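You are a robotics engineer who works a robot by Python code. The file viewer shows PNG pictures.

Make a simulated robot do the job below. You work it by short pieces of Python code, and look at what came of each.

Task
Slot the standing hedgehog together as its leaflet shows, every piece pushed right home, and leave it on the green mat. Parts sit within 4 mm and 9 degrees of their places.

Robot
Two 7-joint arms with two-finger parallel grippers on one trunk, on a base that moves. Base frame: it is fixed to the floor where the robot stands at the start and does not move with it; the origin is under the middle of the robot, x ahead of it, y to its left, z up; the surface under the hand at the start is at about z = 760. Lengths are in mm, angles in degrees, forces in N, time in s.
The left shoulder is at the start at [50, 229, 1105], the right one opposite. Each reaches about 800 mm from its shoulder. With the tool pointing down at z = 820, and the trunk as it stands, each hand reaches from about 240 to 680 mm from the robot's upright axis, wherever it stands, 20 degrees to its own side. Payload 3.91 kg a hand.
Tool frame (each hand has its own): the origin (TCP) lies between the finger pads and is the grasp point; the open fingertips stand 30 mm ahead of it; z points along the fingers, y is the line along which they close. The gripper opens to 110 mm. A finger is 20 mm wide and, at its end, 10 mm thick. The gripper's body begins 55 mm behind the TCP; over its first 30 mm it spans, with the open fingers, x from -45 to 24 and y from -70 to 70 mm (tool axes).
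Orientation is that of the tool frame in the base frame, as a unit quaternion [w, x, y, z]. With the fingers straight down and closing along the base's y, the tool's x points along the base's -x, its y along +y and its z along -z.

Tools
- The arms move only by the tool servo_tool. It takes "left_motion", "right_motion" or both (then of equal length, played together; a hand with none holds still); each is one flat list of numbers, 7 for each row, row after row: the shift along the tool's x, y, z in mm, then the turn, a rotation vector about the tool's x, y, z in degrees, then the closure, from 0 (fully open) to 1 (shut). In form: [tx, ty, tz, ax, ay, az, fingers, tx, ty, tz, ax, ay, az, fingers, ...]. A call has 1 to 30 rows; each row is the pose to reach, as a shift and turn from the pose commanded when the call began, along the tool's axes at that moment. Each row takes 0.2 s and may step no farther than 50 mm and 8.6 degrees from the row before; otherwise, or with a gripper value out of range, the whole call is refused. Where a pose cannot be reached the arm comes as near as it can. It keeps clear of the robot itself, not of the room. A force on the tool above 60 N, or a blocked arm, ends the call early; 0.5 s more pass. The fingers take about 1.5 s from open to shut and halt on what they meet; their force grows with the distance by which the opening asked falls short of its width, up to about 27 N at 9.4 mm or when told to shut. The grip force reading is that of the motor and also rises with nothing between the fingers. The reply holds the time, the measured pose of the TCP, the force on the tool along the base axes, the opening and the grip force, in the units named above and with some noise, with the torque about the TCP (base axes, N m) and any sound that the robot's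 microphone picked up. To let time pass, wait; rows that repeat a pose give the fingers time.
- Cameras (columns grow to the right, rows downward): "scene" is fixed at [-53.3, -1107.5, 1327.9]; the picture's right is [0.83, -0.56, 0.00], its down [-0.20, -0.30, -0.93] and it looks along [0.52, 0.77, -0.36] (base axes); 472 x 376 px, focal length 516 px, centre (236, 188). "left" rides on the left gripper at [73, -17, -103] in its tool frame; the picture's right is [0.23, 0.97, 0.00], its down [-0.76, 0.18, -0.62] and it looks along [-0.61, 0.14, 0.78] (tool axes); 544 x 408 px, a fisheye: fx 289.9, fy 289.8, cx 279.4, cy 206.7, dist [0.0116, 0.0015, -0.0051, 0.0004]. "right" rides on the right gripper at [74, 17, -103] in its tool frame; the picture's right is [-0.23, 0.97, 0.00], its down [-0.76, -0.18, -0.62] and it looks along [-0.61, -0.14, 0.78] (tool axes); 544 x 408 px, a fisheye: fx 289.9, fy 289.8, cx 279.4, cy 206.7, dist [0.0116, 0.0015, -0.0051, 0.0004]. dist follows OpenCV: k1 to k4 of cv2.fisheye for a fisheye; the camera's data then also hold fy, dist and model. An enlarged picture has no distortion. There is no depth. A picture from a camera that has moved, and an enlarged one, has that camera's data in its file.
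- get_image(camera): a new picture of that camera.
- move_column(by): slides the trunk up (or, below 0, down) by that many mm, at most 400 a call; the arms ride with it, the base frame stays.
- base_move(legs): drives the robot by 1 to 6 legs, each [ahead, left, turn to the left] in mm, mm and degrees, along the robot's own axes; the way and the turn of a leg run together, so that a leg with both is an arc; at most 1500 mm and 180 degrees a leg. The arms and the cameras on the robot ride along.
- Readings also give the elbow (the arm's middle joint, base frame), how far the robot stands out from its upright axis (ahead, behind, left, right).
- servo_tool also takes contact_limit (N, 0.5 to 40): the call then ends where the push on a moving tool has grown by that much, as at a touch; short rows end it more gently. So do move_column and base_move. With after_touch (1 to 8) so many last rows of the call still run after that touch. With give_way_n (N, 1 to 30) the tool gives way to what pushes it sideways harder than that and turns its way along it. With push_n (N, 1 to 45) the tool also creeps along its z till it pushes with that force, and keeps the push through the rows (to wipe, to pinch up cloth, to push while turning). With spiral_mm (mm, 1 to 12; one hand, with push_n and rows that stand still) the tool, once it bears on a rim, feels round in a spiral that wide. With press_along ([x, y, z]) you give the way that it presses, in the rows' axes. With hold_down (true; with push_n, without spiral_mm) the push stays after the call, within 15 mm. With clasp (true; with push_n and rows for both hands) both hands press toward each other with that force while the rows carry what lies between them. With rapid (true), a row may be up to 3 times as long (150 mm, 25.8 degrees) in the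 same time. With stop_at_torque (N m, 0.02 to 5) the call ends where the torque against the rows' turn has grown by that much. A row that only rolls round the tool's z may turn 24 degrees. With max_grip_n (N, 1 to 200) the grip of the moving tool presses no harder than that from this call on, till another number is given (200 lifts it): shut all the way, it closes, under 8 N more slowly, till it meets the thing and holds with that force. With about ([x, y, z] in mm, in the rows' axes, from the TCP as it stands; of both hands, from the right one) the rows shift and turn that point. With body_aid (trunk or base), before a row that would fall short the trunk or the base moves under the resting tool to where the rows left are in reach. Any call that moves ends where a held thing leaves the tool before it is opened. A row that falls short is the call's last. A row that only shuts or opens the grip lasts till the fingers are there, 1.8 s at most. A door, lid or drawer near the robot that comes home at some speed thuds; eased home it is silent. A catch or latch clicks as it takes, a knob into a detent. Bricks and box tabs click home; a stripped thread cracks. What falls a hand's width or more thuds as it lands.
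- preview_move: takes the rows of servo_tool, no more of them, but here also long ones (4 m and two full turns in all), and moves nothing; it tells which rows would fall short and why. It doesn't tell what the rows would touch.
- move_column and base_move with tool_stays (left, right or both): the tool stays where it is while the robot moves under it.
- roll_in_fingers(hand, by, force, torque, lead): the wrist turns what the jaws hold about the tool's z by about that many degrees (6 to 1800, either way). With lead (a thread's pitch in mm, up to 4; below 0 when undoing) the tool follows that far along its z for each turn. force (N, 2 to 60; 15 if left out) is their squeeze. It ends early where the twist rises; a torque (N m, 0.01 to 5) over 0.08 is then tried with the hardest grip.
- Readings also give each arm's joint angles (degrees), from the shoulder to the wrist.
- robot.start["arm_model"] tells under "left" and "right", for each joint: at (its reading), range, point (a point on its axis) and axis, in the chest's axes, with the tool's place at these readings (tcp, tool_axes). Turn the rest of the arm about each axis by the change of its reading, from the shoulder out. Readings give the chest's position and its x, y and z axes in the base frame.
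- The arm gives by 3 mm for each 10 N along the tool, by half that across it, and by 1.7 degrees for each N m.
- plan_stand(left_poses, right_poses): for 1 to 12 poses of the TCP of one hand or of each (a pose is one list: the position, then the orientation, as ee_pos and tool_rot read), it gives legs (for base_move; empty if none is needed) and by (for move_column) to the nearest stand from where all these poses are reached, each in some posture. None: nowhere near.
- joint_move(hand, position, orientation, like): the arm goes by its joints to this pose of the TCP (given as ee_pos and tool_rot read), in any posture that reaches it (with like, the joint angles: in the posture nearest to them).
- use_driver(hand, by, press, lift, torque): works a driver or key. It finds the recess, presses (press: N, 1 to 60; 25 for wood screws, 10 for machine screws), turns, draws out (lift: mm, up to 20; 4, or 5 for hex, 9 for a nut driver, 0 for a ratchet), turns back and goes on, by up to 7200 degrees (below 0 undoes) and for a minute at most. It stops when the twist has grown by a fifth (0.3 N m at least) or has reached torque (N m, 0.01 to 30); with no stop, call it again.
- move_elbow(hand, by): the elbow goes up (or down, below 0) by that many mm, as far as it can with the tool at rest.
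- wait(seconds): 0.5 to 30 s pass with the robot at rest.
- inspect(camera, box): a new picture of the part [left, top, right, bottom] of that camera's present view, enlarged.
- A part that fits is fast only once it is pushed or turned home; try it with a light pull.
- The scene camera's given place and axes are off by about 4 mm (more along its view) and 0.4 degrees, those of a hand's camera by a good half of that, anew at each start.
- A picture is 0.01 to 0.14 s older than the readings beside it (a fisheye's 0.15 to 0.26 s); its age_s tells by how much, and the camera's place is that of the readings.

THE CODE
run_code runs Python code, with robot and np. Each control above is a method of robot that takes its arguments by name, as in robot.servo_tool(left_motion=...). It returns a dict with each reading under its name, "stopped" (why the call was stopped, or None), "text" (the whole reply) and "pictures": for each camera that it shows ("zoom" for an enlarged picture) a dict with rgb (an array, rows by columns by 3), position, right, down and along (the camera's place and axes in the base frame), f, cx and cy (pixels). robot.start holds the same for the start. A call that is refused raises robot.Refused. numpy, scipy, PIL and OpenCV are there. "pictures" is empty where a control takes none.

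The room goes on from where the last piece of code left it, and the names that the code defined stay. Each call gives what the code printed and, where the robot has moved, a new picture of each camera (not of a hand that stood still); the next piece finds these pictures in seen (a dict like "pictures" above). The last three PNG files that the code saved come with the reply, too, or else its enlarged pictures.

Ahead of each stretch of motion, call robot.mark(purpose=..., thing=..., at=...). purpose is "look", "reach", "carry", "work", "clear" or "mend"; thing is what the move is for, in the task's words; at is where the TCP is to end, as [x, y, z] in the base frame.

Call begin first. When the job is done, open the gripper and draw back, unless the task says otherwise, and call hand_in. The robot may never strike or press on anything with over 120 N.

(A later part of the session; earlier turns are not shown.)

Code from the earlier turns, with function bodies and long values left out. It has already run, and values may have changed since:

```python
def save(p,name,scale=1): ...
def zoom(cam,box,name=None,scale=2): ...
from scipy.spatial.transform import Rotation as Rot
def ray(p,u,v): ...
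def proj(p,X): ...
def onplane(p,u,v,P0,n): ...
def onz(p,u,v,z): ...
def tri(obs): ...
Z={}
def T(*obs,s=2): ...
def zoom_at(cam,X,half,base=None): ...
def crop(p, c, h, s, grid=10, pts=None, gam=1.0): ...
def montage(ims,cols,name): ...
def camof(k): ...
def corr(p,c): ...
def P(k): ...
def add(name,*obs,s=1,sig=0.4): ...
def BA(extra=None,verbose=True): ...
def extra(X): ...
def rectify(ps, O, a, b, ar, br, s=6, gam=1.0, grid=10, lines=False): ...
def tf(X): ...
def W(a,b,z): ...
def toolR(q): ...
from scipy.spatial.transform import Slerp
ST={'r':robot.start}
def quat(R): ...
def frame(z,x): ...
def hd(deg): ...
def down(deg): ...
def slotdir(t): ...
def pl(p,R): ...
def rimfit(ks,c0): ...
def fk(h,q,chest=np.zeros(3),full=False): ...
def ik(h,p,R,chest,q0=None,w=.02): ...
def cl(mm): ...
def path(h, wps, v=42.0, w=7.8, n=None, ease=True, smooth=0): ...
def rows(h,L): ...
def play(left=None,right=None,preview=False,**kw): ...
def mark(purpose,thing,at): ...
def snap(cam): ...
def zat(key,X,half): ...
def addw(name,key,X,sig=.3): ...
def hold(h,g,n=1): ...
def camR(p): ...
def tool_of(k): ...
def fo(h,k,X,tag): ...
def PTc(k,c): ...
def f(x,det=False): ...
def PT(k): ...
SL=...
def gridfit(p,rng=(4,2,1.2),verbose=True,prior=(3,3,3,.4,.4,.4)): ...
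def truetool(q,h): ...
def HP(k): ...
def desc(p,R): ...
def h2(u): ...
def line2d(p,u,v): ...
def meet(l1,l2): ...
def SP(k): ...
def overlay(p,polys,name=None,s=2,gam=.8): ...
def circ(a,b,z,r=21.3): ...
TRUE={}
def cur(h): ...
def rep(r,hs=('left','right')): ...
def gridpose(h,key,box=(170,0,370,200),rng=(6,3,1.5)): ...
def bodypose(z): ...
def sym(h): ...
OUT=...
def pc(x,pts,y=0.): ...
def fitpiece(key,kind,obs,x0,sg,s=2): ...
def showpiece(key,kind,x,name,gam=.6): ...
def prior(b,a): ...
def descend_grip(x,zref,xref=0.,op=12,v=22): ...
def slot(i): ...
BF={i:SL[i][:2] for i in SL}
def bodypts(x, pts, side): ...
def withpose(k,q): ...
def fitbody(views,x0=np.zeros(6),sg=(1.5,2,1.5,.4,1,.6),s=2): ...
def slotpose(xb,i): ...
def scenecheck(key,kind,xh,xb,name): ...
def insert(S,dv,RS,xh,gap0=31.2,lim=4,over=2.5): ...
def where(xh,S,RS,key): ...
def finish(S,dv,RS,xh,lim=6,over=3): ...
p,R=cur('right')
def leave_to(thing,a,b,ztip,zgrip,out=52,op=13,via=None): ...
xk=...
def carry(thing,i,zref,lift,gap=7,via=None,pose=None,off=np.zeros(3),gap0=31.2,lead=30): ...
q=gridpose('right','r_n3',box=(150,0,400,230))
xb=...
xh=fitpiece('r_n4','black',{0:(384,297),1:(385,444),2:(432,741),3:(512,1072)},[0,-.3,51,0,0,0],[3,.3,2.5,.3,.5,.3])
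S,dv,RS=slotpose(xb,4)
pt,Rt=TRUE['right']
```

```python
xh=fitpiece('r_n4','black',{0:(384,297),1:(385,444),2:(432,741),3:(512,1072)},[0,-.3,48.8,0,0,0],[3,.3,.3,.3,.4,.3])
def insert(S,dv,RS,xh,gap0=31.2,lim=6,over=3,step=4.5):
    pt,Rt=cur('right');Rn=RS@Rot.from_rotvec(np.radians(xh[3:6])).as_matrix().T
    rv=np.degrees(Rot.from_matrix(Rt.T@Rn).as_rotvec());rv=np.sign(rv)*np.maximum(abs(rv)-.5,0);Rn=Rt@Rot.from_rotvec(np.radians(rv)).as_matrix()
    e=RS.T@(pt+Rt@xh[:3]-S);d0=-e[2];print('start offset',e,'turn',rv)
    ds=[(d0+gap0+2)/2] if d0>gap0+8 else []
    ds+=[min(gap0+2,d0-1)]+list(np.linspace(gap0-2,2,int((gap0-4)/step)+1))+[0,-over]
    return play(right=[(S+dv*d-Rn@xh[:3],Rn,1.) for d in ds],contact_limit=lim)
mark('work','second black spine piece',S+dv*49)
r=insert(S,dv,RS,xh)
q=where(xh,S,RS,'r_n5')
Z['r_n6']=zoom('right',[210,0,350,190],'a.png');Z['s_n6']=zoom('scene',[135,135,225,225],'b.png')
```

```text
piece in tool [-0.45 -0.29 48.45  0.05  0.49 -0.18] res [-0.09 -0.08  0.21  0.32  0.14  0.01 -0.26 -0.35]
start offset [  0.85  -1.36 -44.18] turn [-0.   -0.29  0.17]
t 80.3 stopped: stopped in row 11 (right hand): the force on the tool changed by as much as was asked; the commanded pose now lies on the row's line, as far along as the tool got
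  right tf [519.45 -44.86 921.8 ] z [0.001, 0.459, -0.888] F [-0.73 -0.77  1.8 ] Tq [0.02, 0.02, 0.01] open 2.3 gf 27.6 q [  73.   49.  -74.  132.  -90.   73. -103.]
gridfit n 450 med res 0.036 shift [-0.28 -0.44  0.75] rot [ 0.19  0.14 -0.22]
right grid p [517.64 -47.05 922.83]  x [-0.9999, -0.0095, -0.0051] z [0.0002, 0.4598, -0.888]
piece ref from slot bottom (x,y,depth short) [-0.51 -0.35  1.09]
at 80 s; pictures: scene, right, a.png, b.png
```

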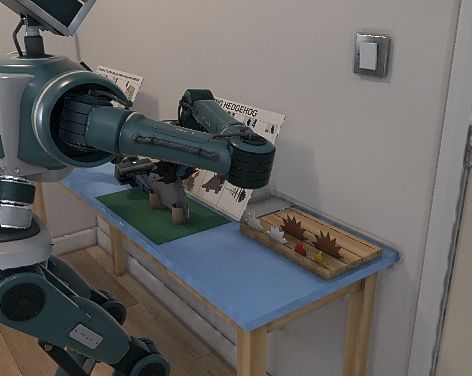

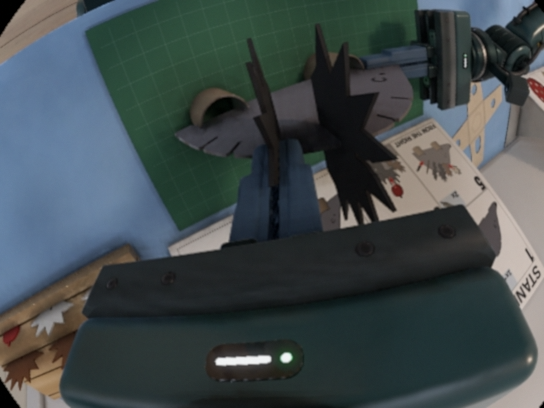

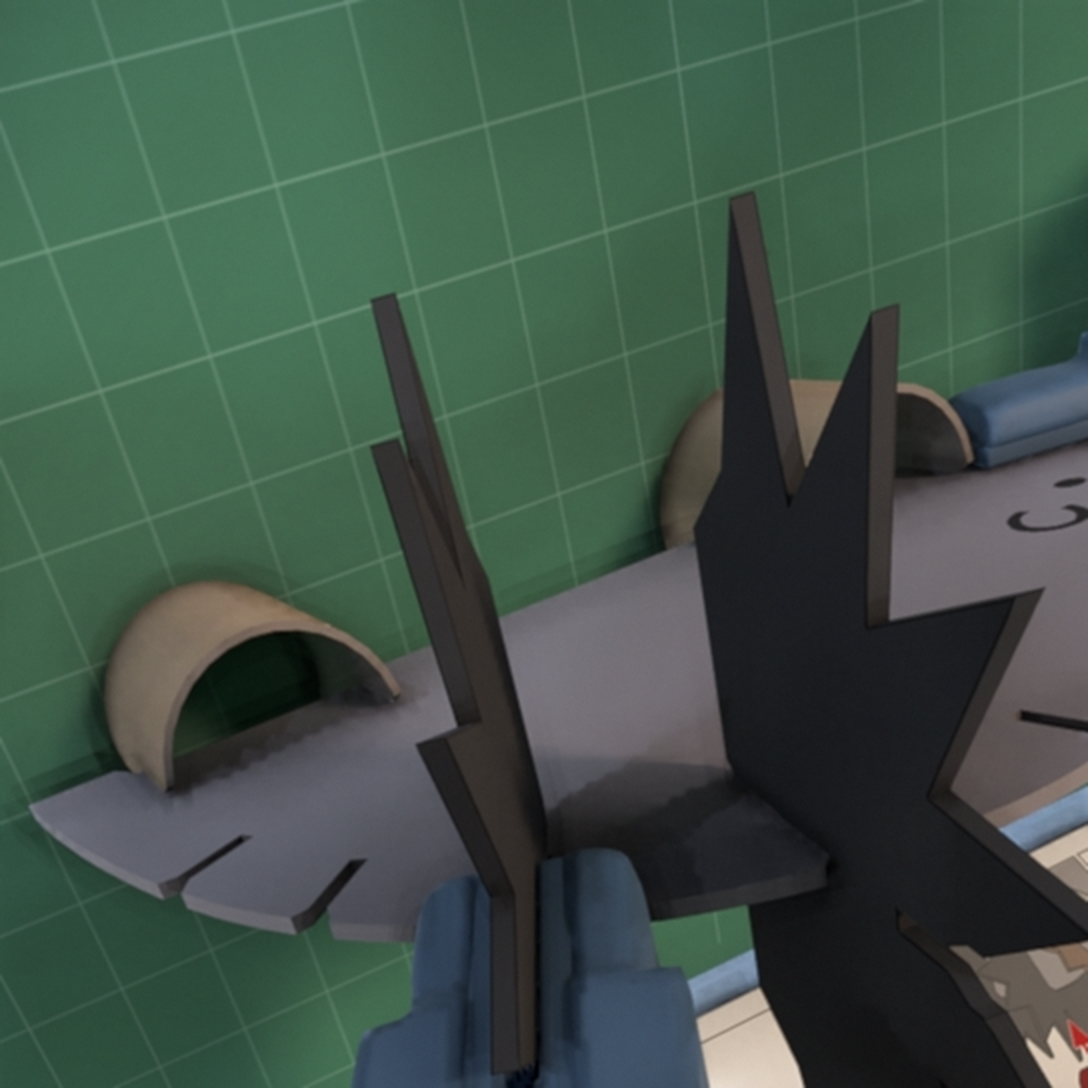

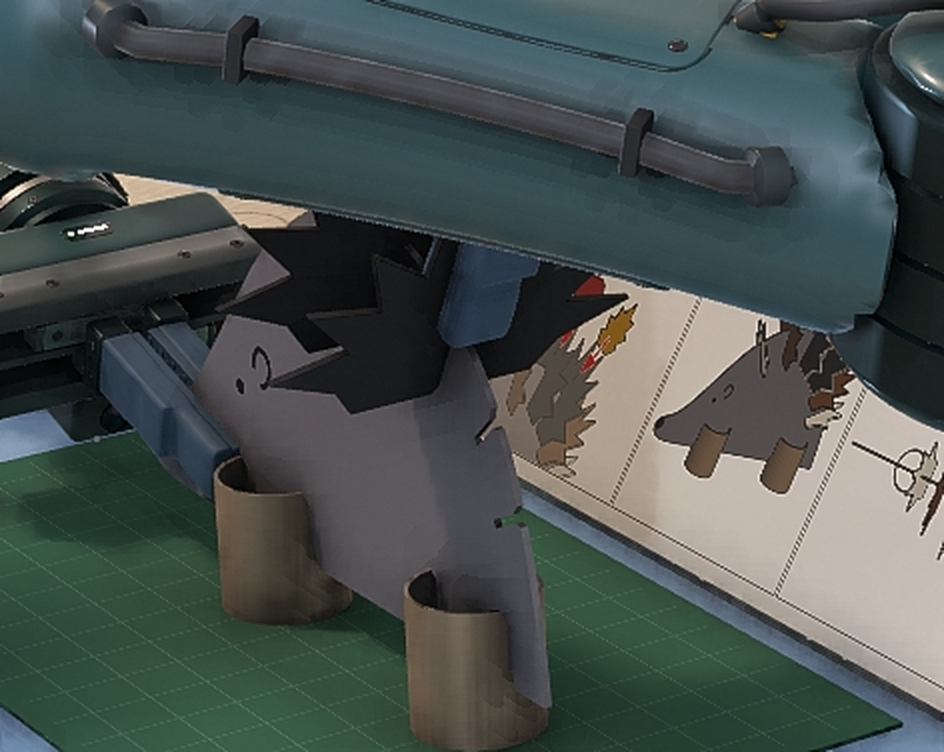

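```python
def press(d=3):
    p,R=cur('right');return play(right=[(p+R[:,2]*x,R,1.) for x in (d,d,0)])
press()
leave_to('first brown spine piece',672.5,-300,830,831)
Z['r_o1']=zoom('right',[200,0,360,190],'a.png')
Z['s_d3']=zoom('scene',[130,135,220,225],'b.png')
```

```text
t 81.2 stopped: None
  right tf [519.27 -44.45 921.8 ] z [0.003, 0.459, -0.888] F [-0.83 -0.76  0.6 ] Tq [0.01, 0.0, 0.02] open 2.3 gf 27.0 q [  73.   49.  -74.  132.  -90.   73. -103.]
t 81.8 stopped: None
  right tf [518.85 -47.23 922.  ] z [0.003, 0.457, -0.89] F [-0.  -4.7  0.9] Tq [-0.04, -0.04, -0.02] open 12.5 gf 0.1 q [  73.   49.  -74.  132.  -90.   73. -103.]
t 85.4 stopped: None
  right tf [ 674.29 -298.84  876.1 ] z [0.0, 0.003, -1.0] F [-0.4   0.12 -0.1 ] Tq [0.0, -0.03, -0.01] open 22.5 gf 0.1 q [ 79.  57. -80.  92. -96.  91. -57.]
at 85 s; pictures: scene, right, a.png, b.png
```

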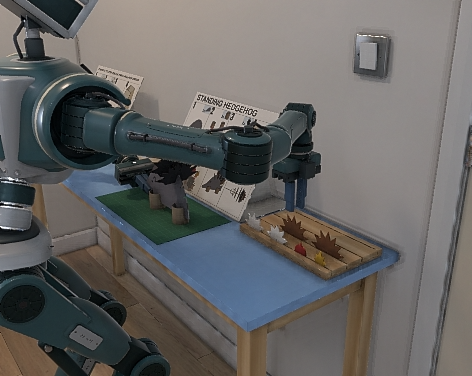

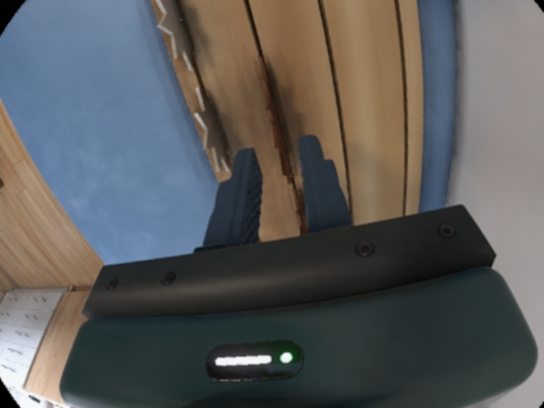

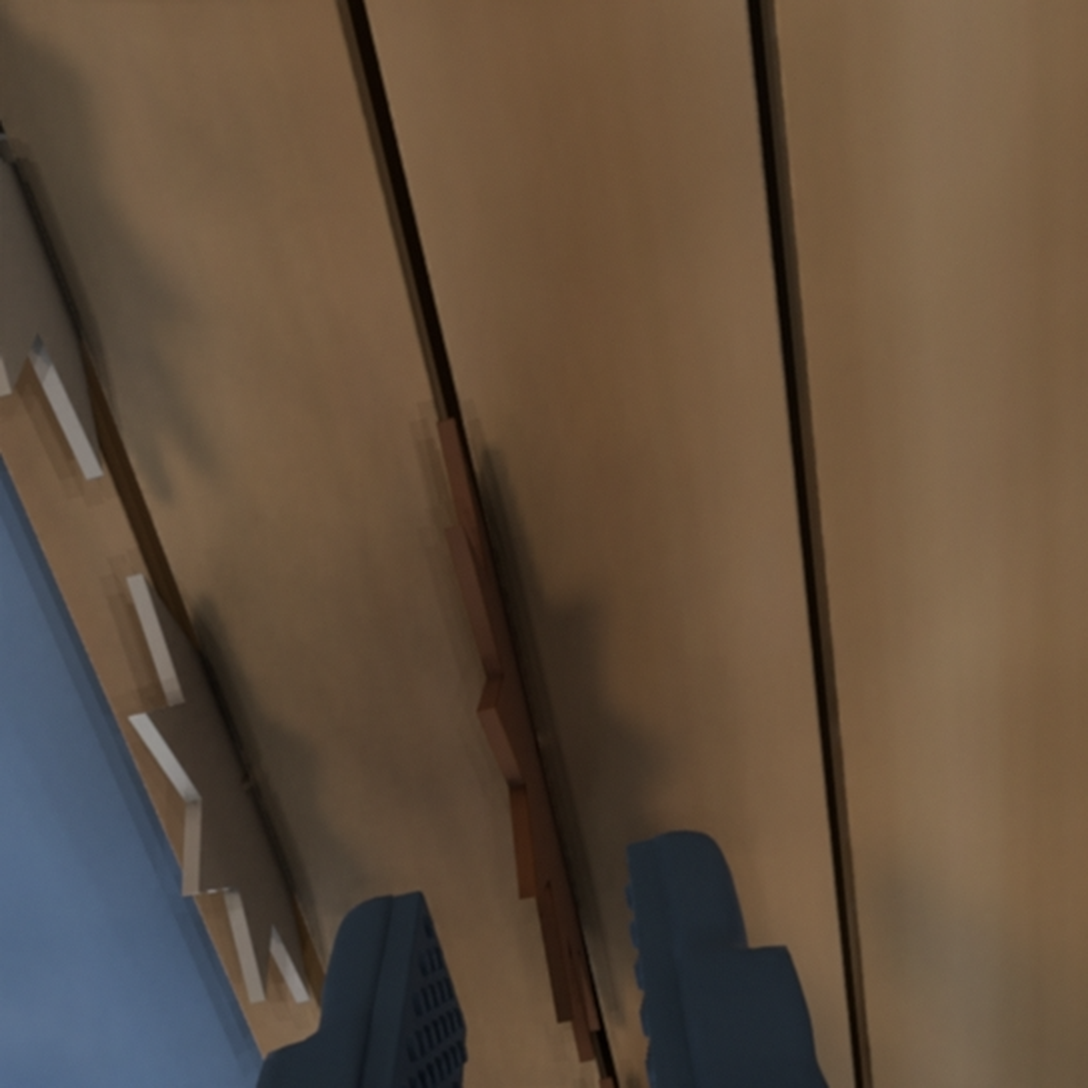

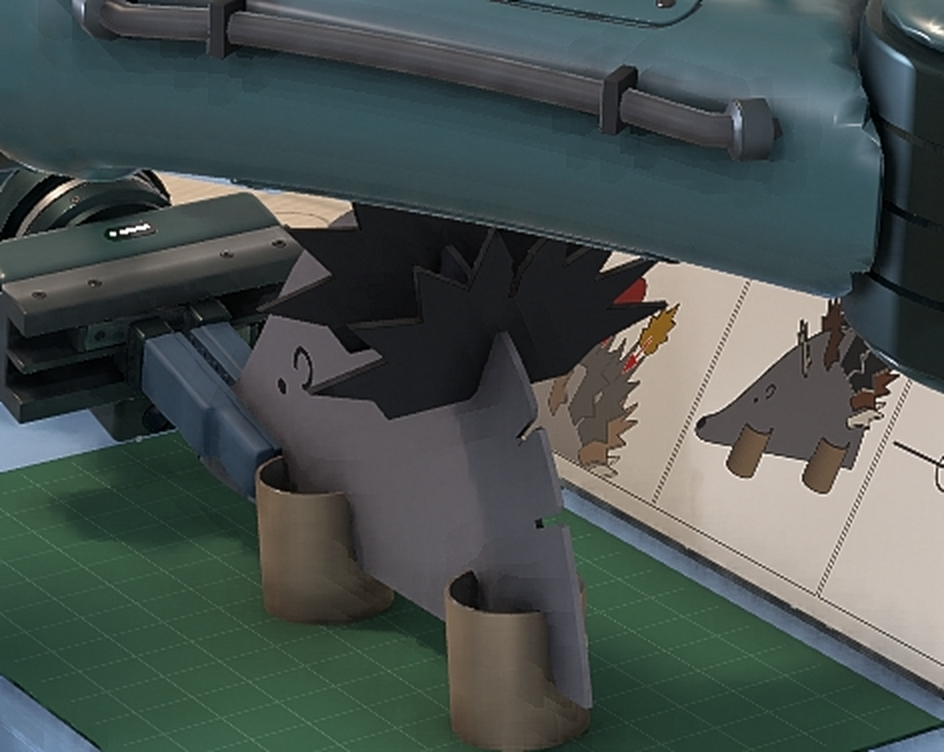

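```python
BOT={'black':[(42,775),(33,763.7)],'brown':[],'white':[]}
def homeoutline(xb,i,kind,side=-1.2,d=0):
    S,dv,RS=slotpose(xb,i);return pc(np.zeros(6),OUT[kind],side)@RS.T+S+dv*d
def homecheck(p,xb,L,name,side=-1.2,s=3,gam=.55):
    po=[(homeoutline(xb,i,k,side),c) for (i,k),c in zip(L,['yellow','cyan','lime','orange','magenta','red'])]
    po+=[(bodypts(xb,[BF[k]],-1.2),'red') for k in ('eye',5,6)]
    return overlay(p,po,name,s=s,gam=gam)
homecheck(SP('s_d3'),xb,[(3,'black'),(4,'black')],'a.png')
x0=prior(-300,672.5);x0[2]+=.8;print(x0)
xk=fitpiece('r_o1','brown',{0:(447,420),1:(455,528),2:(486,709),3:(528,897),4:(564,1021),5:(587,1061)},x0,[5,5,.7,3,.4,.7])
```

```text
[-1.45 -1.8  97.49  0.   -0.16 -0.03]
piece in tool [-4.1  -2.49 99.09 -0.27 -0.45  0.48] res [-0.03 -0.09 -0.03 -0.23 -0.06  0.01 -0.    0.2   0.15  0.18 -0.02 -0.  ]
at 85 s; pictures: a.png
```

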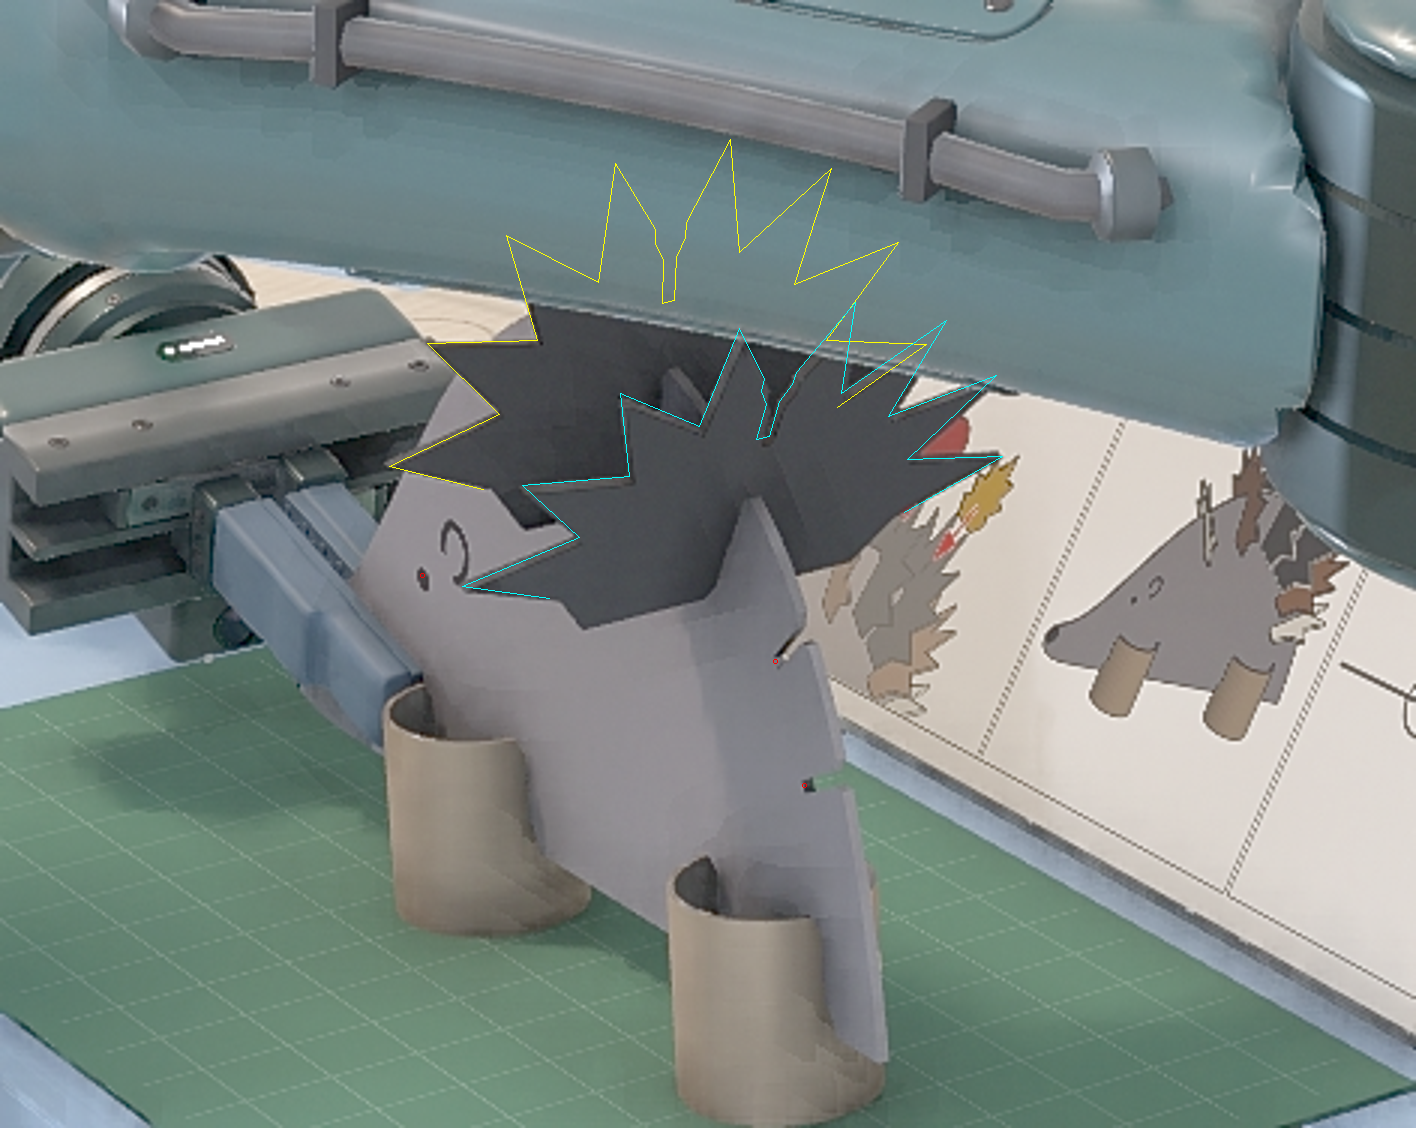

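```python
xk[2]=97.9;xk[0]=-3.7
descend_grip(xk,52.5)
print(ST['r']['right_ee_pos'])
L=carry('first brown spine piece',2,52.5,80,lead=55)
if L is None:
    q=gridpose('right','r_o3',box=(150,0,400,230))
    Z['r_o4']=zoom('right',[210,0,350,190],'a.png')
    Z['s_o4']=zoom('scene',[125,115,215,205])
```

```text
t 87.5 stopped: None
  right tf [ 670.8  -300.99  829.6 ] z [-0.001, 0.004, -1.0] F [-0.46  0.92  1.  ] Tq [0.0, -0.01, -0.01] open 2.2 gf 26.8 q [ 74.  57. -82.  92. -98.  85. -58.]
[683.1, -271.9, 829.6]
t 91.3 stopped: None
  right tf [516.12  49.87 986.6 ] z [0.004, -0.154, -0.988] F [ 0.   0.  -0.6] Tq [0.0, -0.01, 0.0] open 2.2 gf 27.0 q [107.   7. -91. 107. -72.  95. -84.]
gridfit n 402 med res 0.005 shift [-0.23  1.14  1.84] rot [-0.06  0.13 -0.18]
right grid p [514.27  51.2  989.63]  x [-0.9999, -0.015, -0.0044] z [0.0067, -0.1557, -0.9878]
at 91 s; pictures: scene, right, a.png
```

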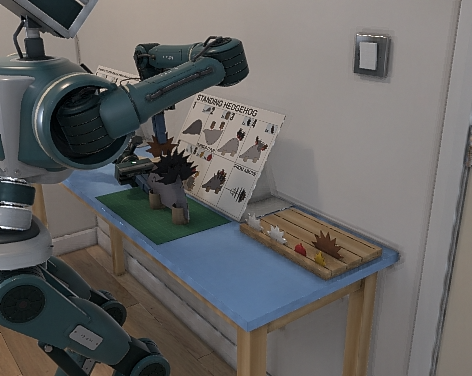

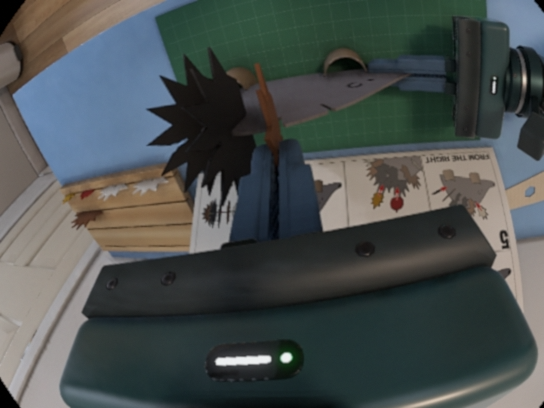

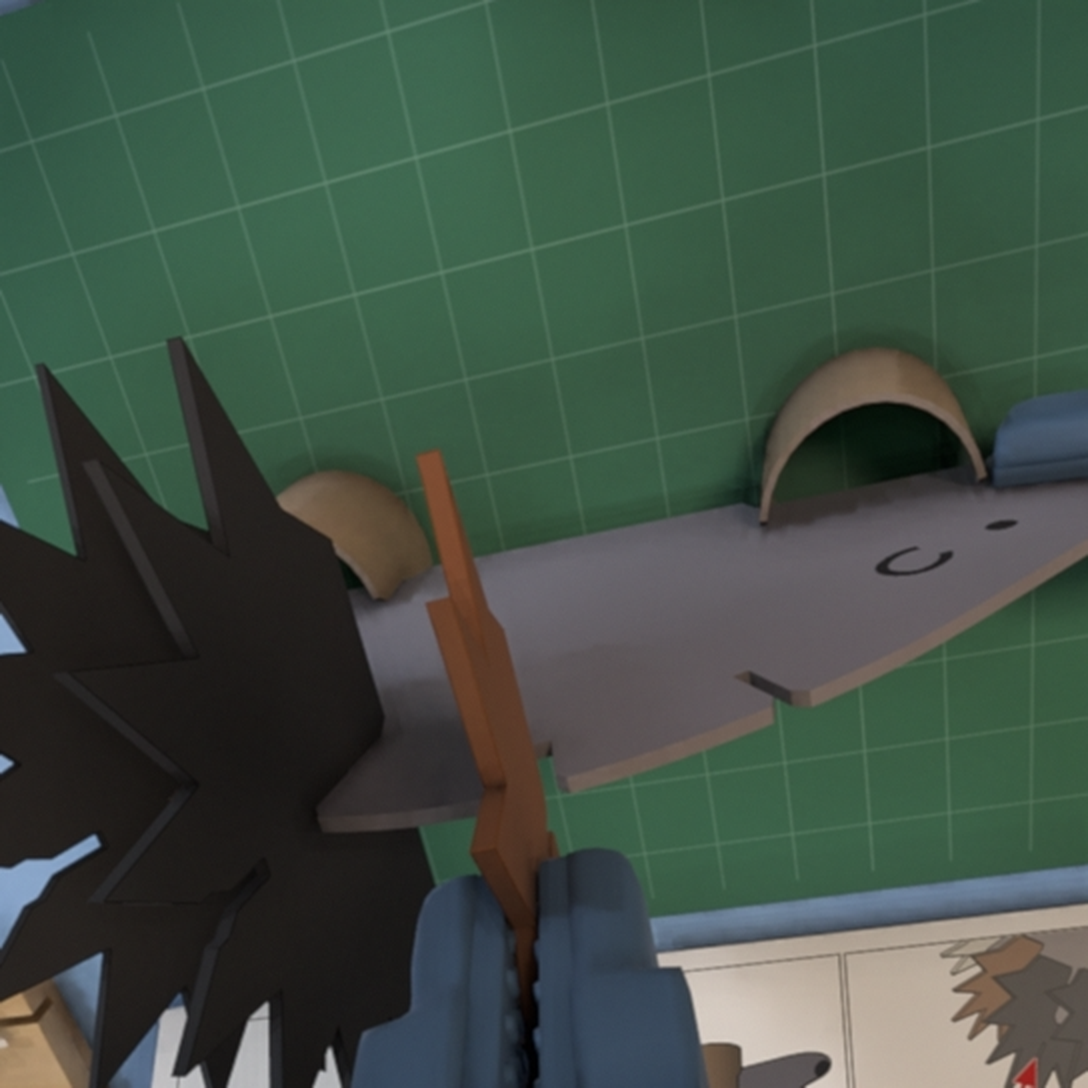

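```python
xb=fitbody([(withpose('r_o4',q),{2:(543,744),1:(742,676),'eye':(1001,524)},-1.2,.25)],x0=xb,sg=(1,1.5,1,.2,.4,.3))
xh=fitpiece('r_o4','brown',{0:(428,454),1:(438,602),2:(484,851)},[0,-.3,51.6,0,0,0],[3,.3,.6,.3,.4,.3])
S,dv,RS=slotpose(xb,2);pt,Rt=TRUE['right']
print('slot bottom in tool',Rt.T@(S-pt),'turn',np.degrees(Rot.from_matrix(Rt.T@RS).as_rotvec()))
scenecheck('s_o4','brown',xh,xb,'a.png')
```

```text
body [-0.21  1.64  0.82  0.17  0.17  0.43] res/sig [ 0.2  0.3 -0.3 -1.   0.1  0.5]
piece in tool [-0.52 -0.4  51.35 -0.04  0.15 -0.09] res [-0.01  0.    0.11  0.08 -0.06 -0.11]
slot bottom in tool [-2.48  0.14 93.67] turn [-0.13  0.48  0.35]
at 91 s; pictures: a.png
```

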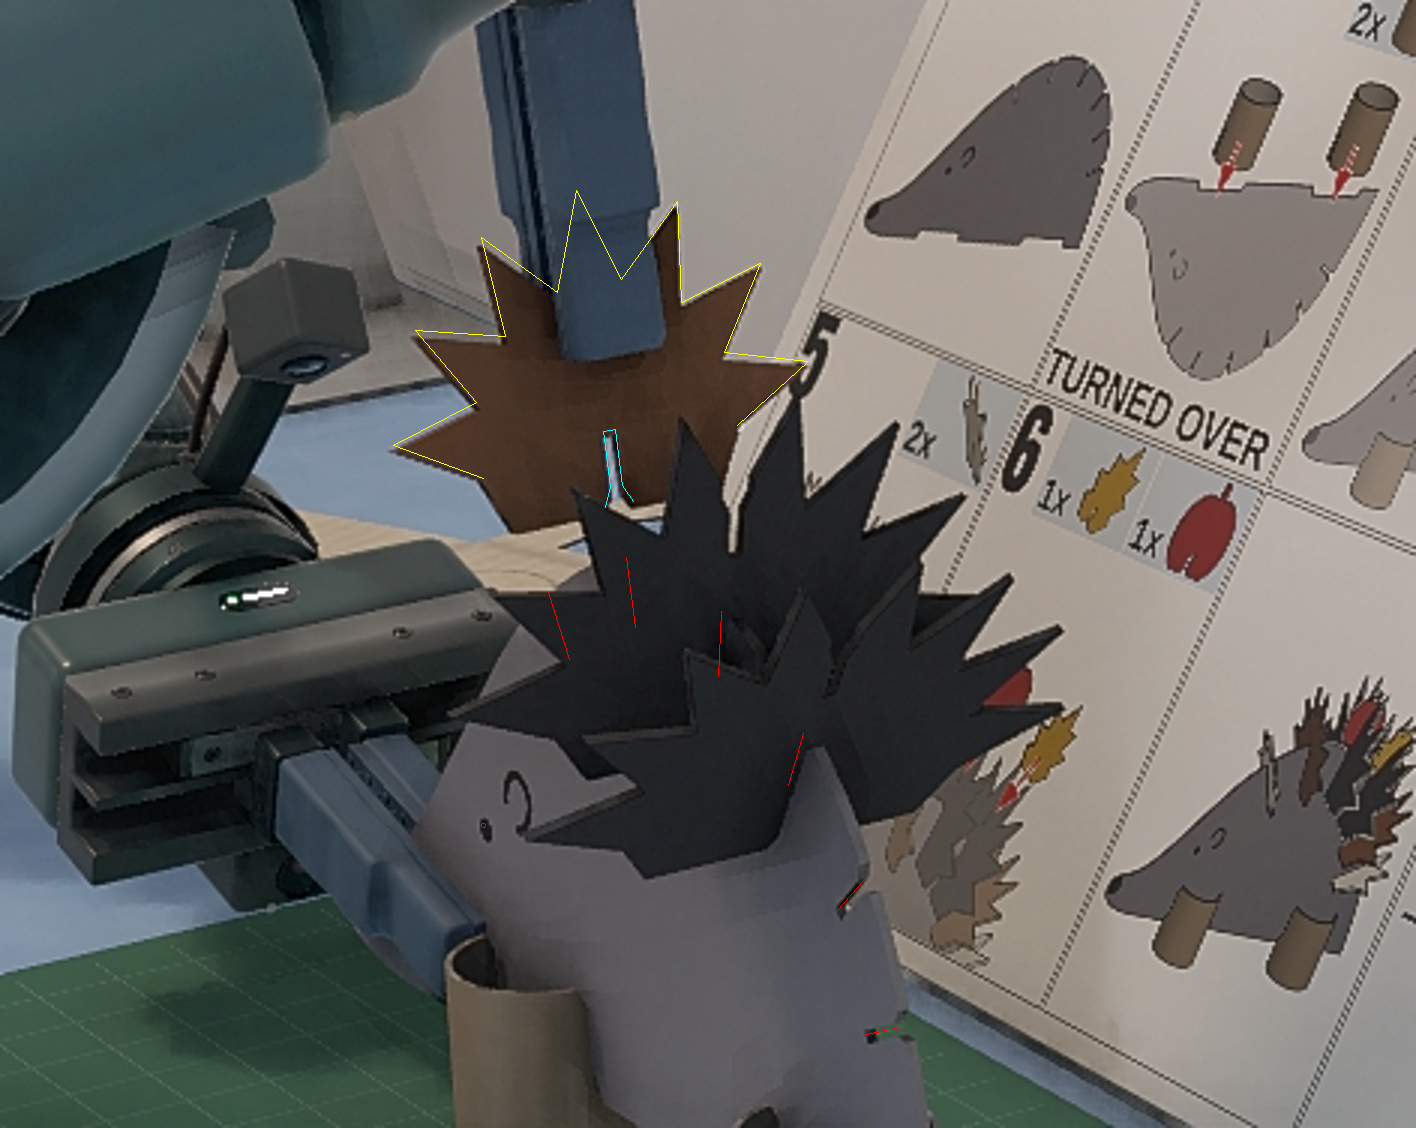

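```python
mark('work','first brown spine piece',S+dv*51.5)
r=insert(S,dv,RS,xh)
q=where(xh,S,RS,'r_o5')
Z['r_o6']=zoom('right',[210,0,350,190],'a.png');Z['s_o6']=zoom('scene',[125,125,215,215],'b.png')
```

```text
start offset [  2.31  -0.46 -42.3 ] turn [-0.  0.  0.]
t 94.3 stopped: stopped in row 11 (right hand): the force on the tool changed by as much as was asked; the commanded pose now lies on the row's line, as far along as the tool got
  right tf [517.46  43.81 945.3 ] z [0.004, -0.154, -0.988] F [ 0.32  0.49 -0.3 ] Tq [0.0, -0.05, 0.04] open 2.2 gf 26.9 q [104.   8. -95. 110. -77.  92. -83.]
gridfit n 343 med res 0.02 shift [-2.23  1.19  0.88] rot [-0.16  0.12 -0.19]
right grid p [516.03  44.4  946.13]  x [-0.9999, -0.0138, -0.0052] z [0.0073, -0.1557, -0.9878]
piece ref from slot bottom (x,y,depth short) [ 0.45 -0.51 -1.72]
at 94 s; pictures: scene, right, a.png, b.png
```

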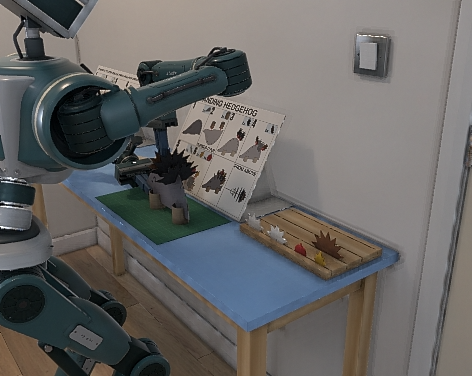

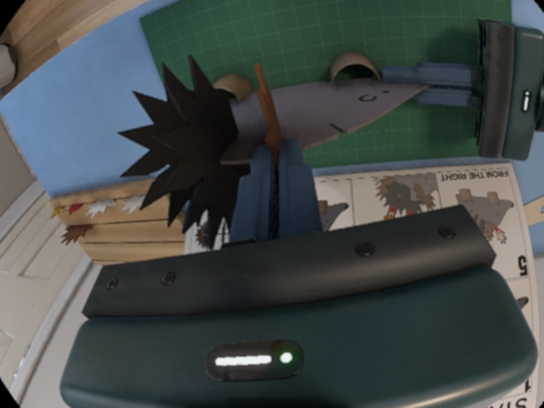

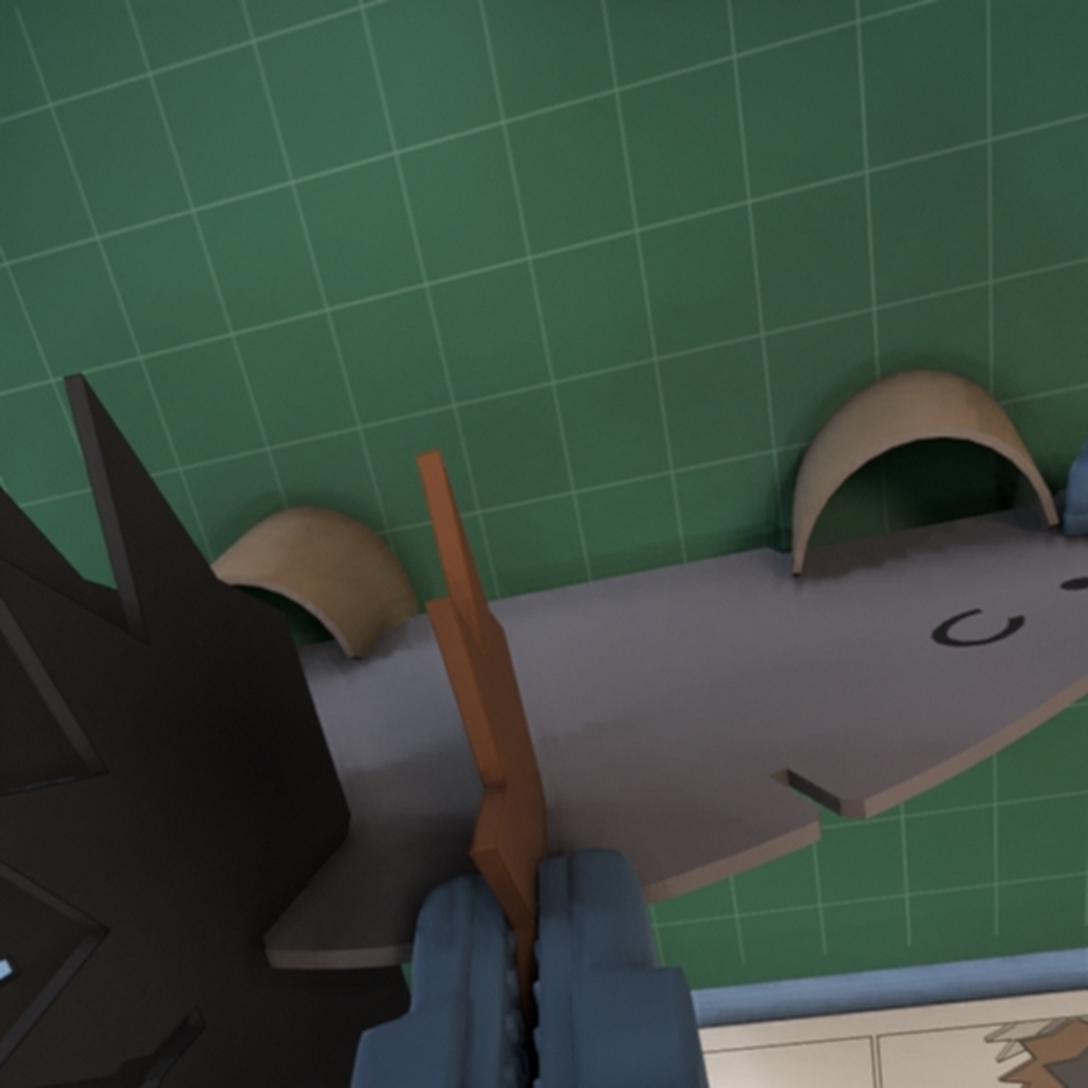

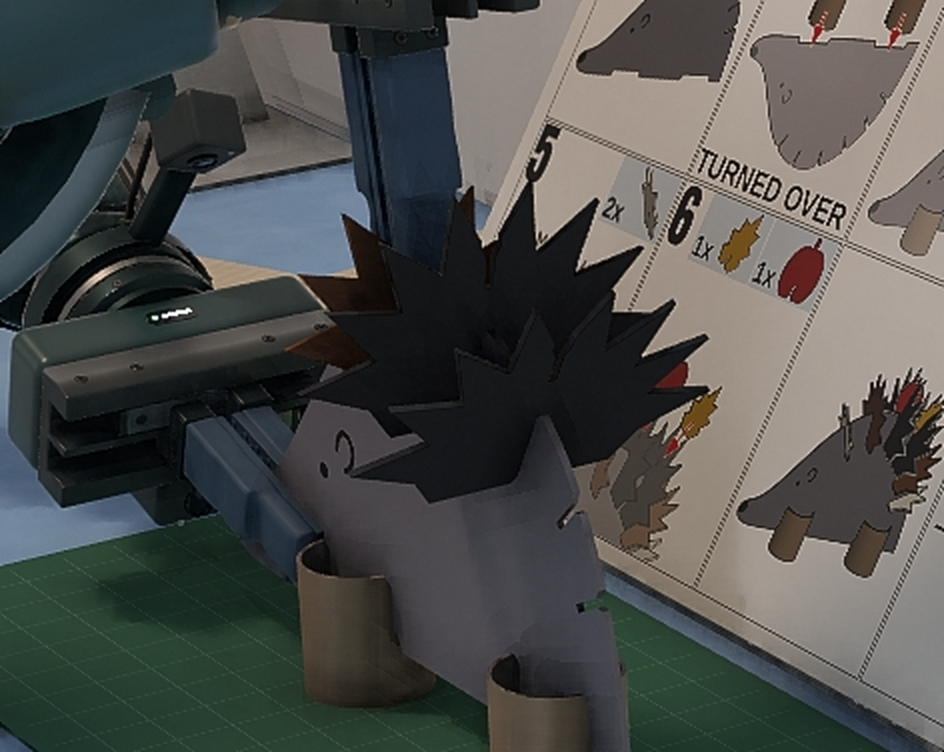

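```python
leave_to('second brown spine piece',671.5,-410.5,830,831,out=70)
Z['r_q1']=zoom('right',[200,0,360,190],'a.png')
```

```text
t 94.8 stopped: None
  right tf [517.36  43.82 945.2 ] z [0.004, -0.154, -0.988] F [-0.6   0.03 -0.8 ] Tq [0.01, -0.03, 0.02] open 13.2 gf 0.1 q [104.   8. -95. 110. -77.  92. -83.]
t 99.0 stopped: None
  right tf [ 670.18 -410.87  874.8 ] z [0.001, -0.004, -1.0] F [ 0.38 -0.52 -0.3 ] Tq [0.01, 0.01, 0.01] open 22.5 gf 0.0 q [  94.   64. -101.   82.  -87.   82.  -75.]
at 99 s; pictures: scene, right, a.png
```

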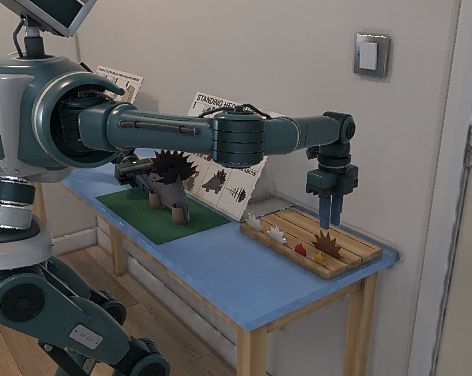

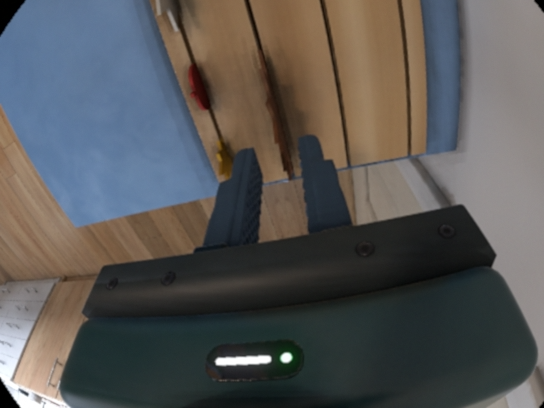

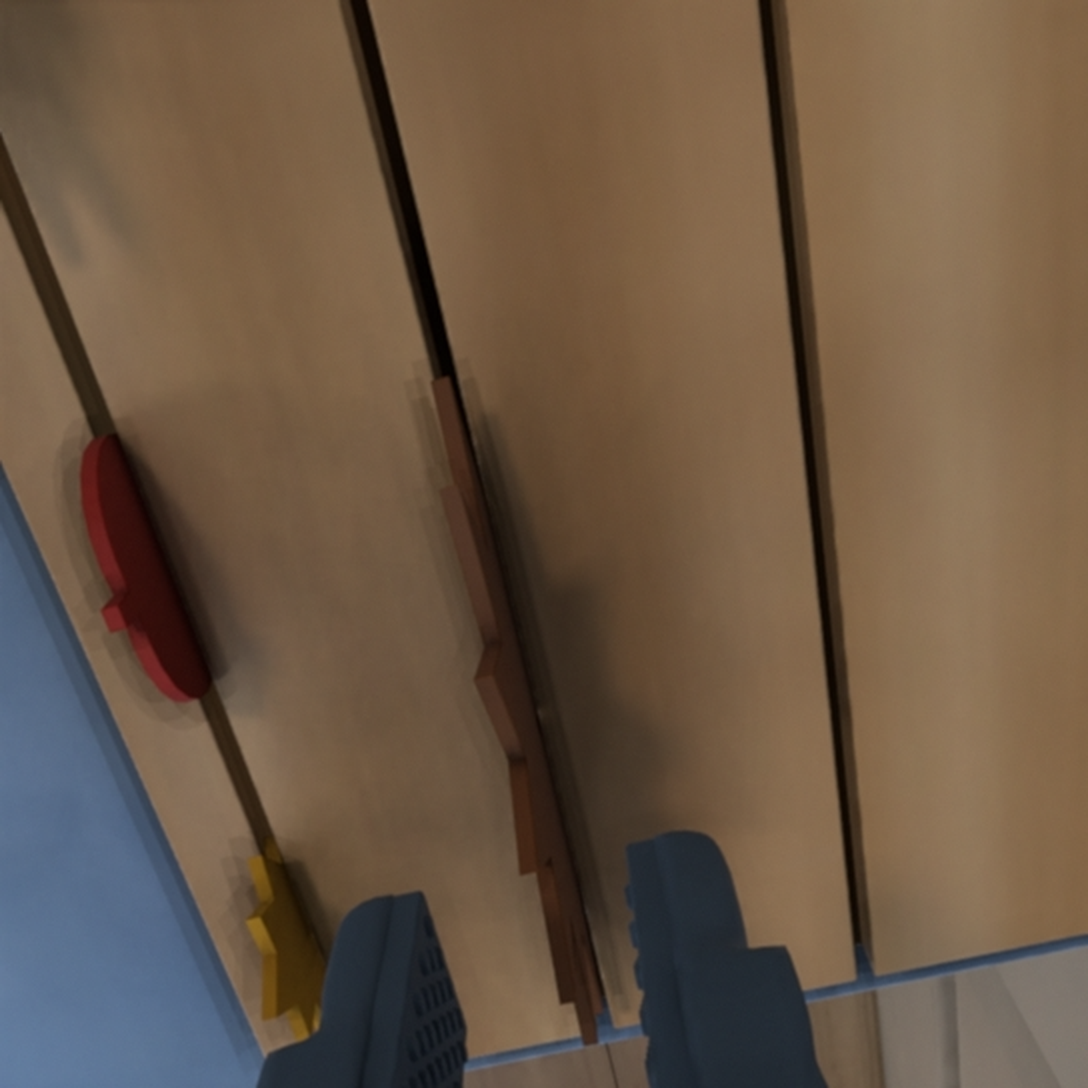

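```python
x0=prior(-410.5,671.5);x0[2]+=1;print(x0)
xk=fitpiece('r_q1','brown',{0:(441,380),1:(450,488),2:(484,677),3:(528,873),4:(567,1002),5:(589,1043)},x0,[5,5,.5,3,.4,.7])
descend_grip(xk,53)
L=carry('second brown spine piece',5,52.5,70,lead=30)
if L is None:
    q=gridpose('right','r_q3',box=(150,0,400,230))
    Z['r_q4']=zoom('right',[210,0,350,190],'a.png')
    Z['s_q4']=zoom('scene',[140,130,230,220])
```

```text
[ 0.77  1.19 96.39  0.08  0.24 -0.35]
piece in tool [ 0.9  -1.49 96.54 -0.05 -0.    0.19] res [-0.02 -0.06  0.01  0.01 -0.07  0.    0.06  0.08  0.    0.01  0.02 -0.03]
t 101.1 stopped: None
  right tf [ 668.69 -410.5   833.  ] z [0.001, -0.001, -1.0] F [ 0.29 -0.21 -0.9 ] Tq [-0.03, 0.0, 0.02] open 2.3 gf 27.0 q [  91.   63. -105.   81.  -88.   76.  -75.]
t 105.0 stopped: None
  right tf [ 517.89 -106.75  920.  ] z [-0.007, 0.741, -0.672] F [-0.6  -0.07  0.2 ] Tq [-0.02, 0.0, 0.0] open 2.3 gf 27.5 q [  89.   73.  -99.  130.  -62.   46. -142.]
gridfit n 495 med res 0.036 shift [ 0.77 -5.49  3.41] rot [ 0.43  0.06 -0.15]
right grid p [ 516.97 -112.57  921.82]  x [-0.9999, -0.0119, 0.0002] z [-0.009, 0.7402, -0.6724]
at 105 s; pictures: scene, right, a.png
```

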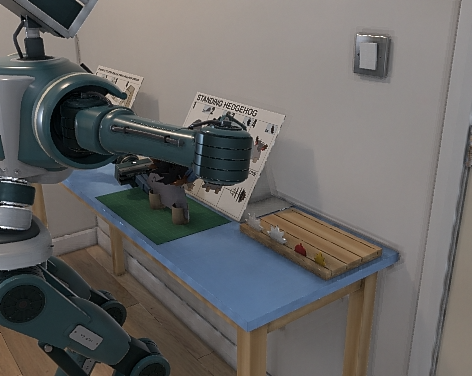

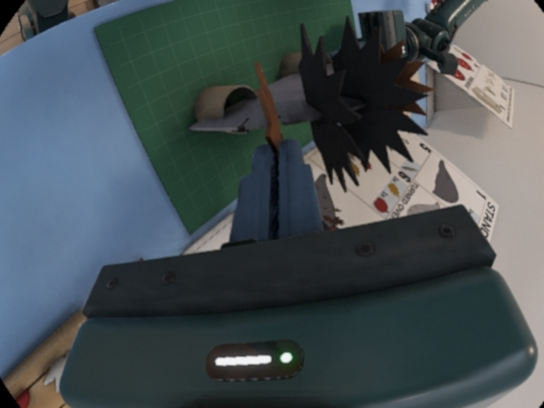

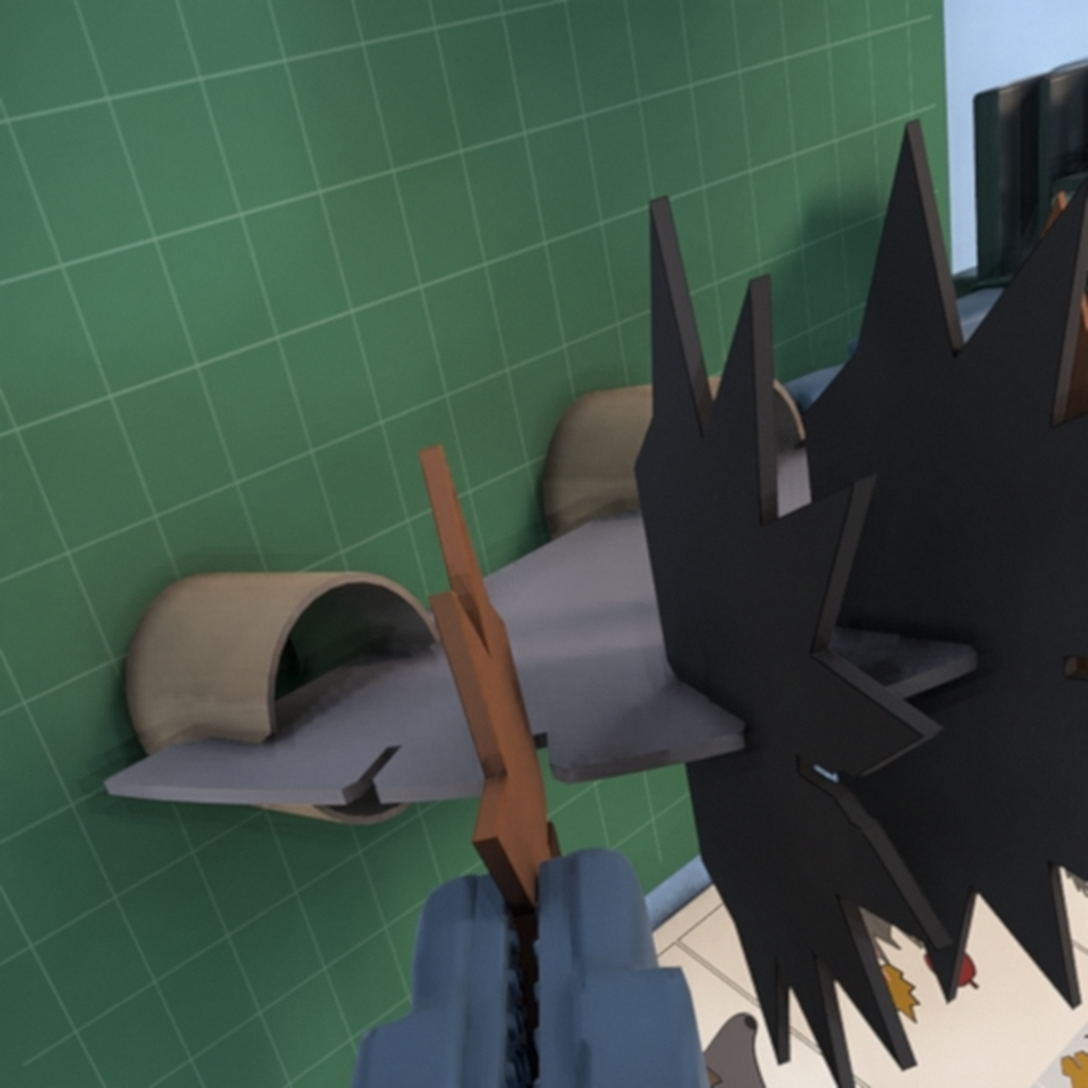

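```python
A5,B5,t5=SL[5];c5=(A5-1.3*np.cos(np.radians(t5)),B5+1.3*np.sin(np.radians(t5)))
xb=fitbody([(withpose('r_q4',q),{c5:(547,733),6:(394,747),'rear':(106,783)},-1.2,.25)],x0=xb,sg=(1,1.2,1,.2,.4,.3))
xh=fitpiece('r_q4','brown',{0:(431,448),1:(441,595),2:(486,841)},[0,-.3,54.5,0,0,0],[3,.3,.6,.3,.4,.3])
S,dv,RS=slotpose(xb,5);pt,Rt=TRUE['right']
print('slot bottom in tool',Rt.T@(S-pt),'turn',np.degrees(Rot.from_matrix(Rt.T@RS).as_rotvec()))
scenecheck('s_q4','brown',xh,xb,'a.png')
```

```text
body [-0.09  1.39  0.33  0.21  0.02  0.49] res/sig [-0.1 -0.1  0.7  0.2 -0.4 -0.1]
piece in tool [-0.5  -0.33 54.07 -0.06  0.37 -0.01] res [-0.04  0.09  0.11  0.07 -0.05 -0.19]
slot bottom in tool [-1.9  -0.43 96.57] turn [ 0.04 -0.14  0.14]
at 105 s; pictures: a.png
```

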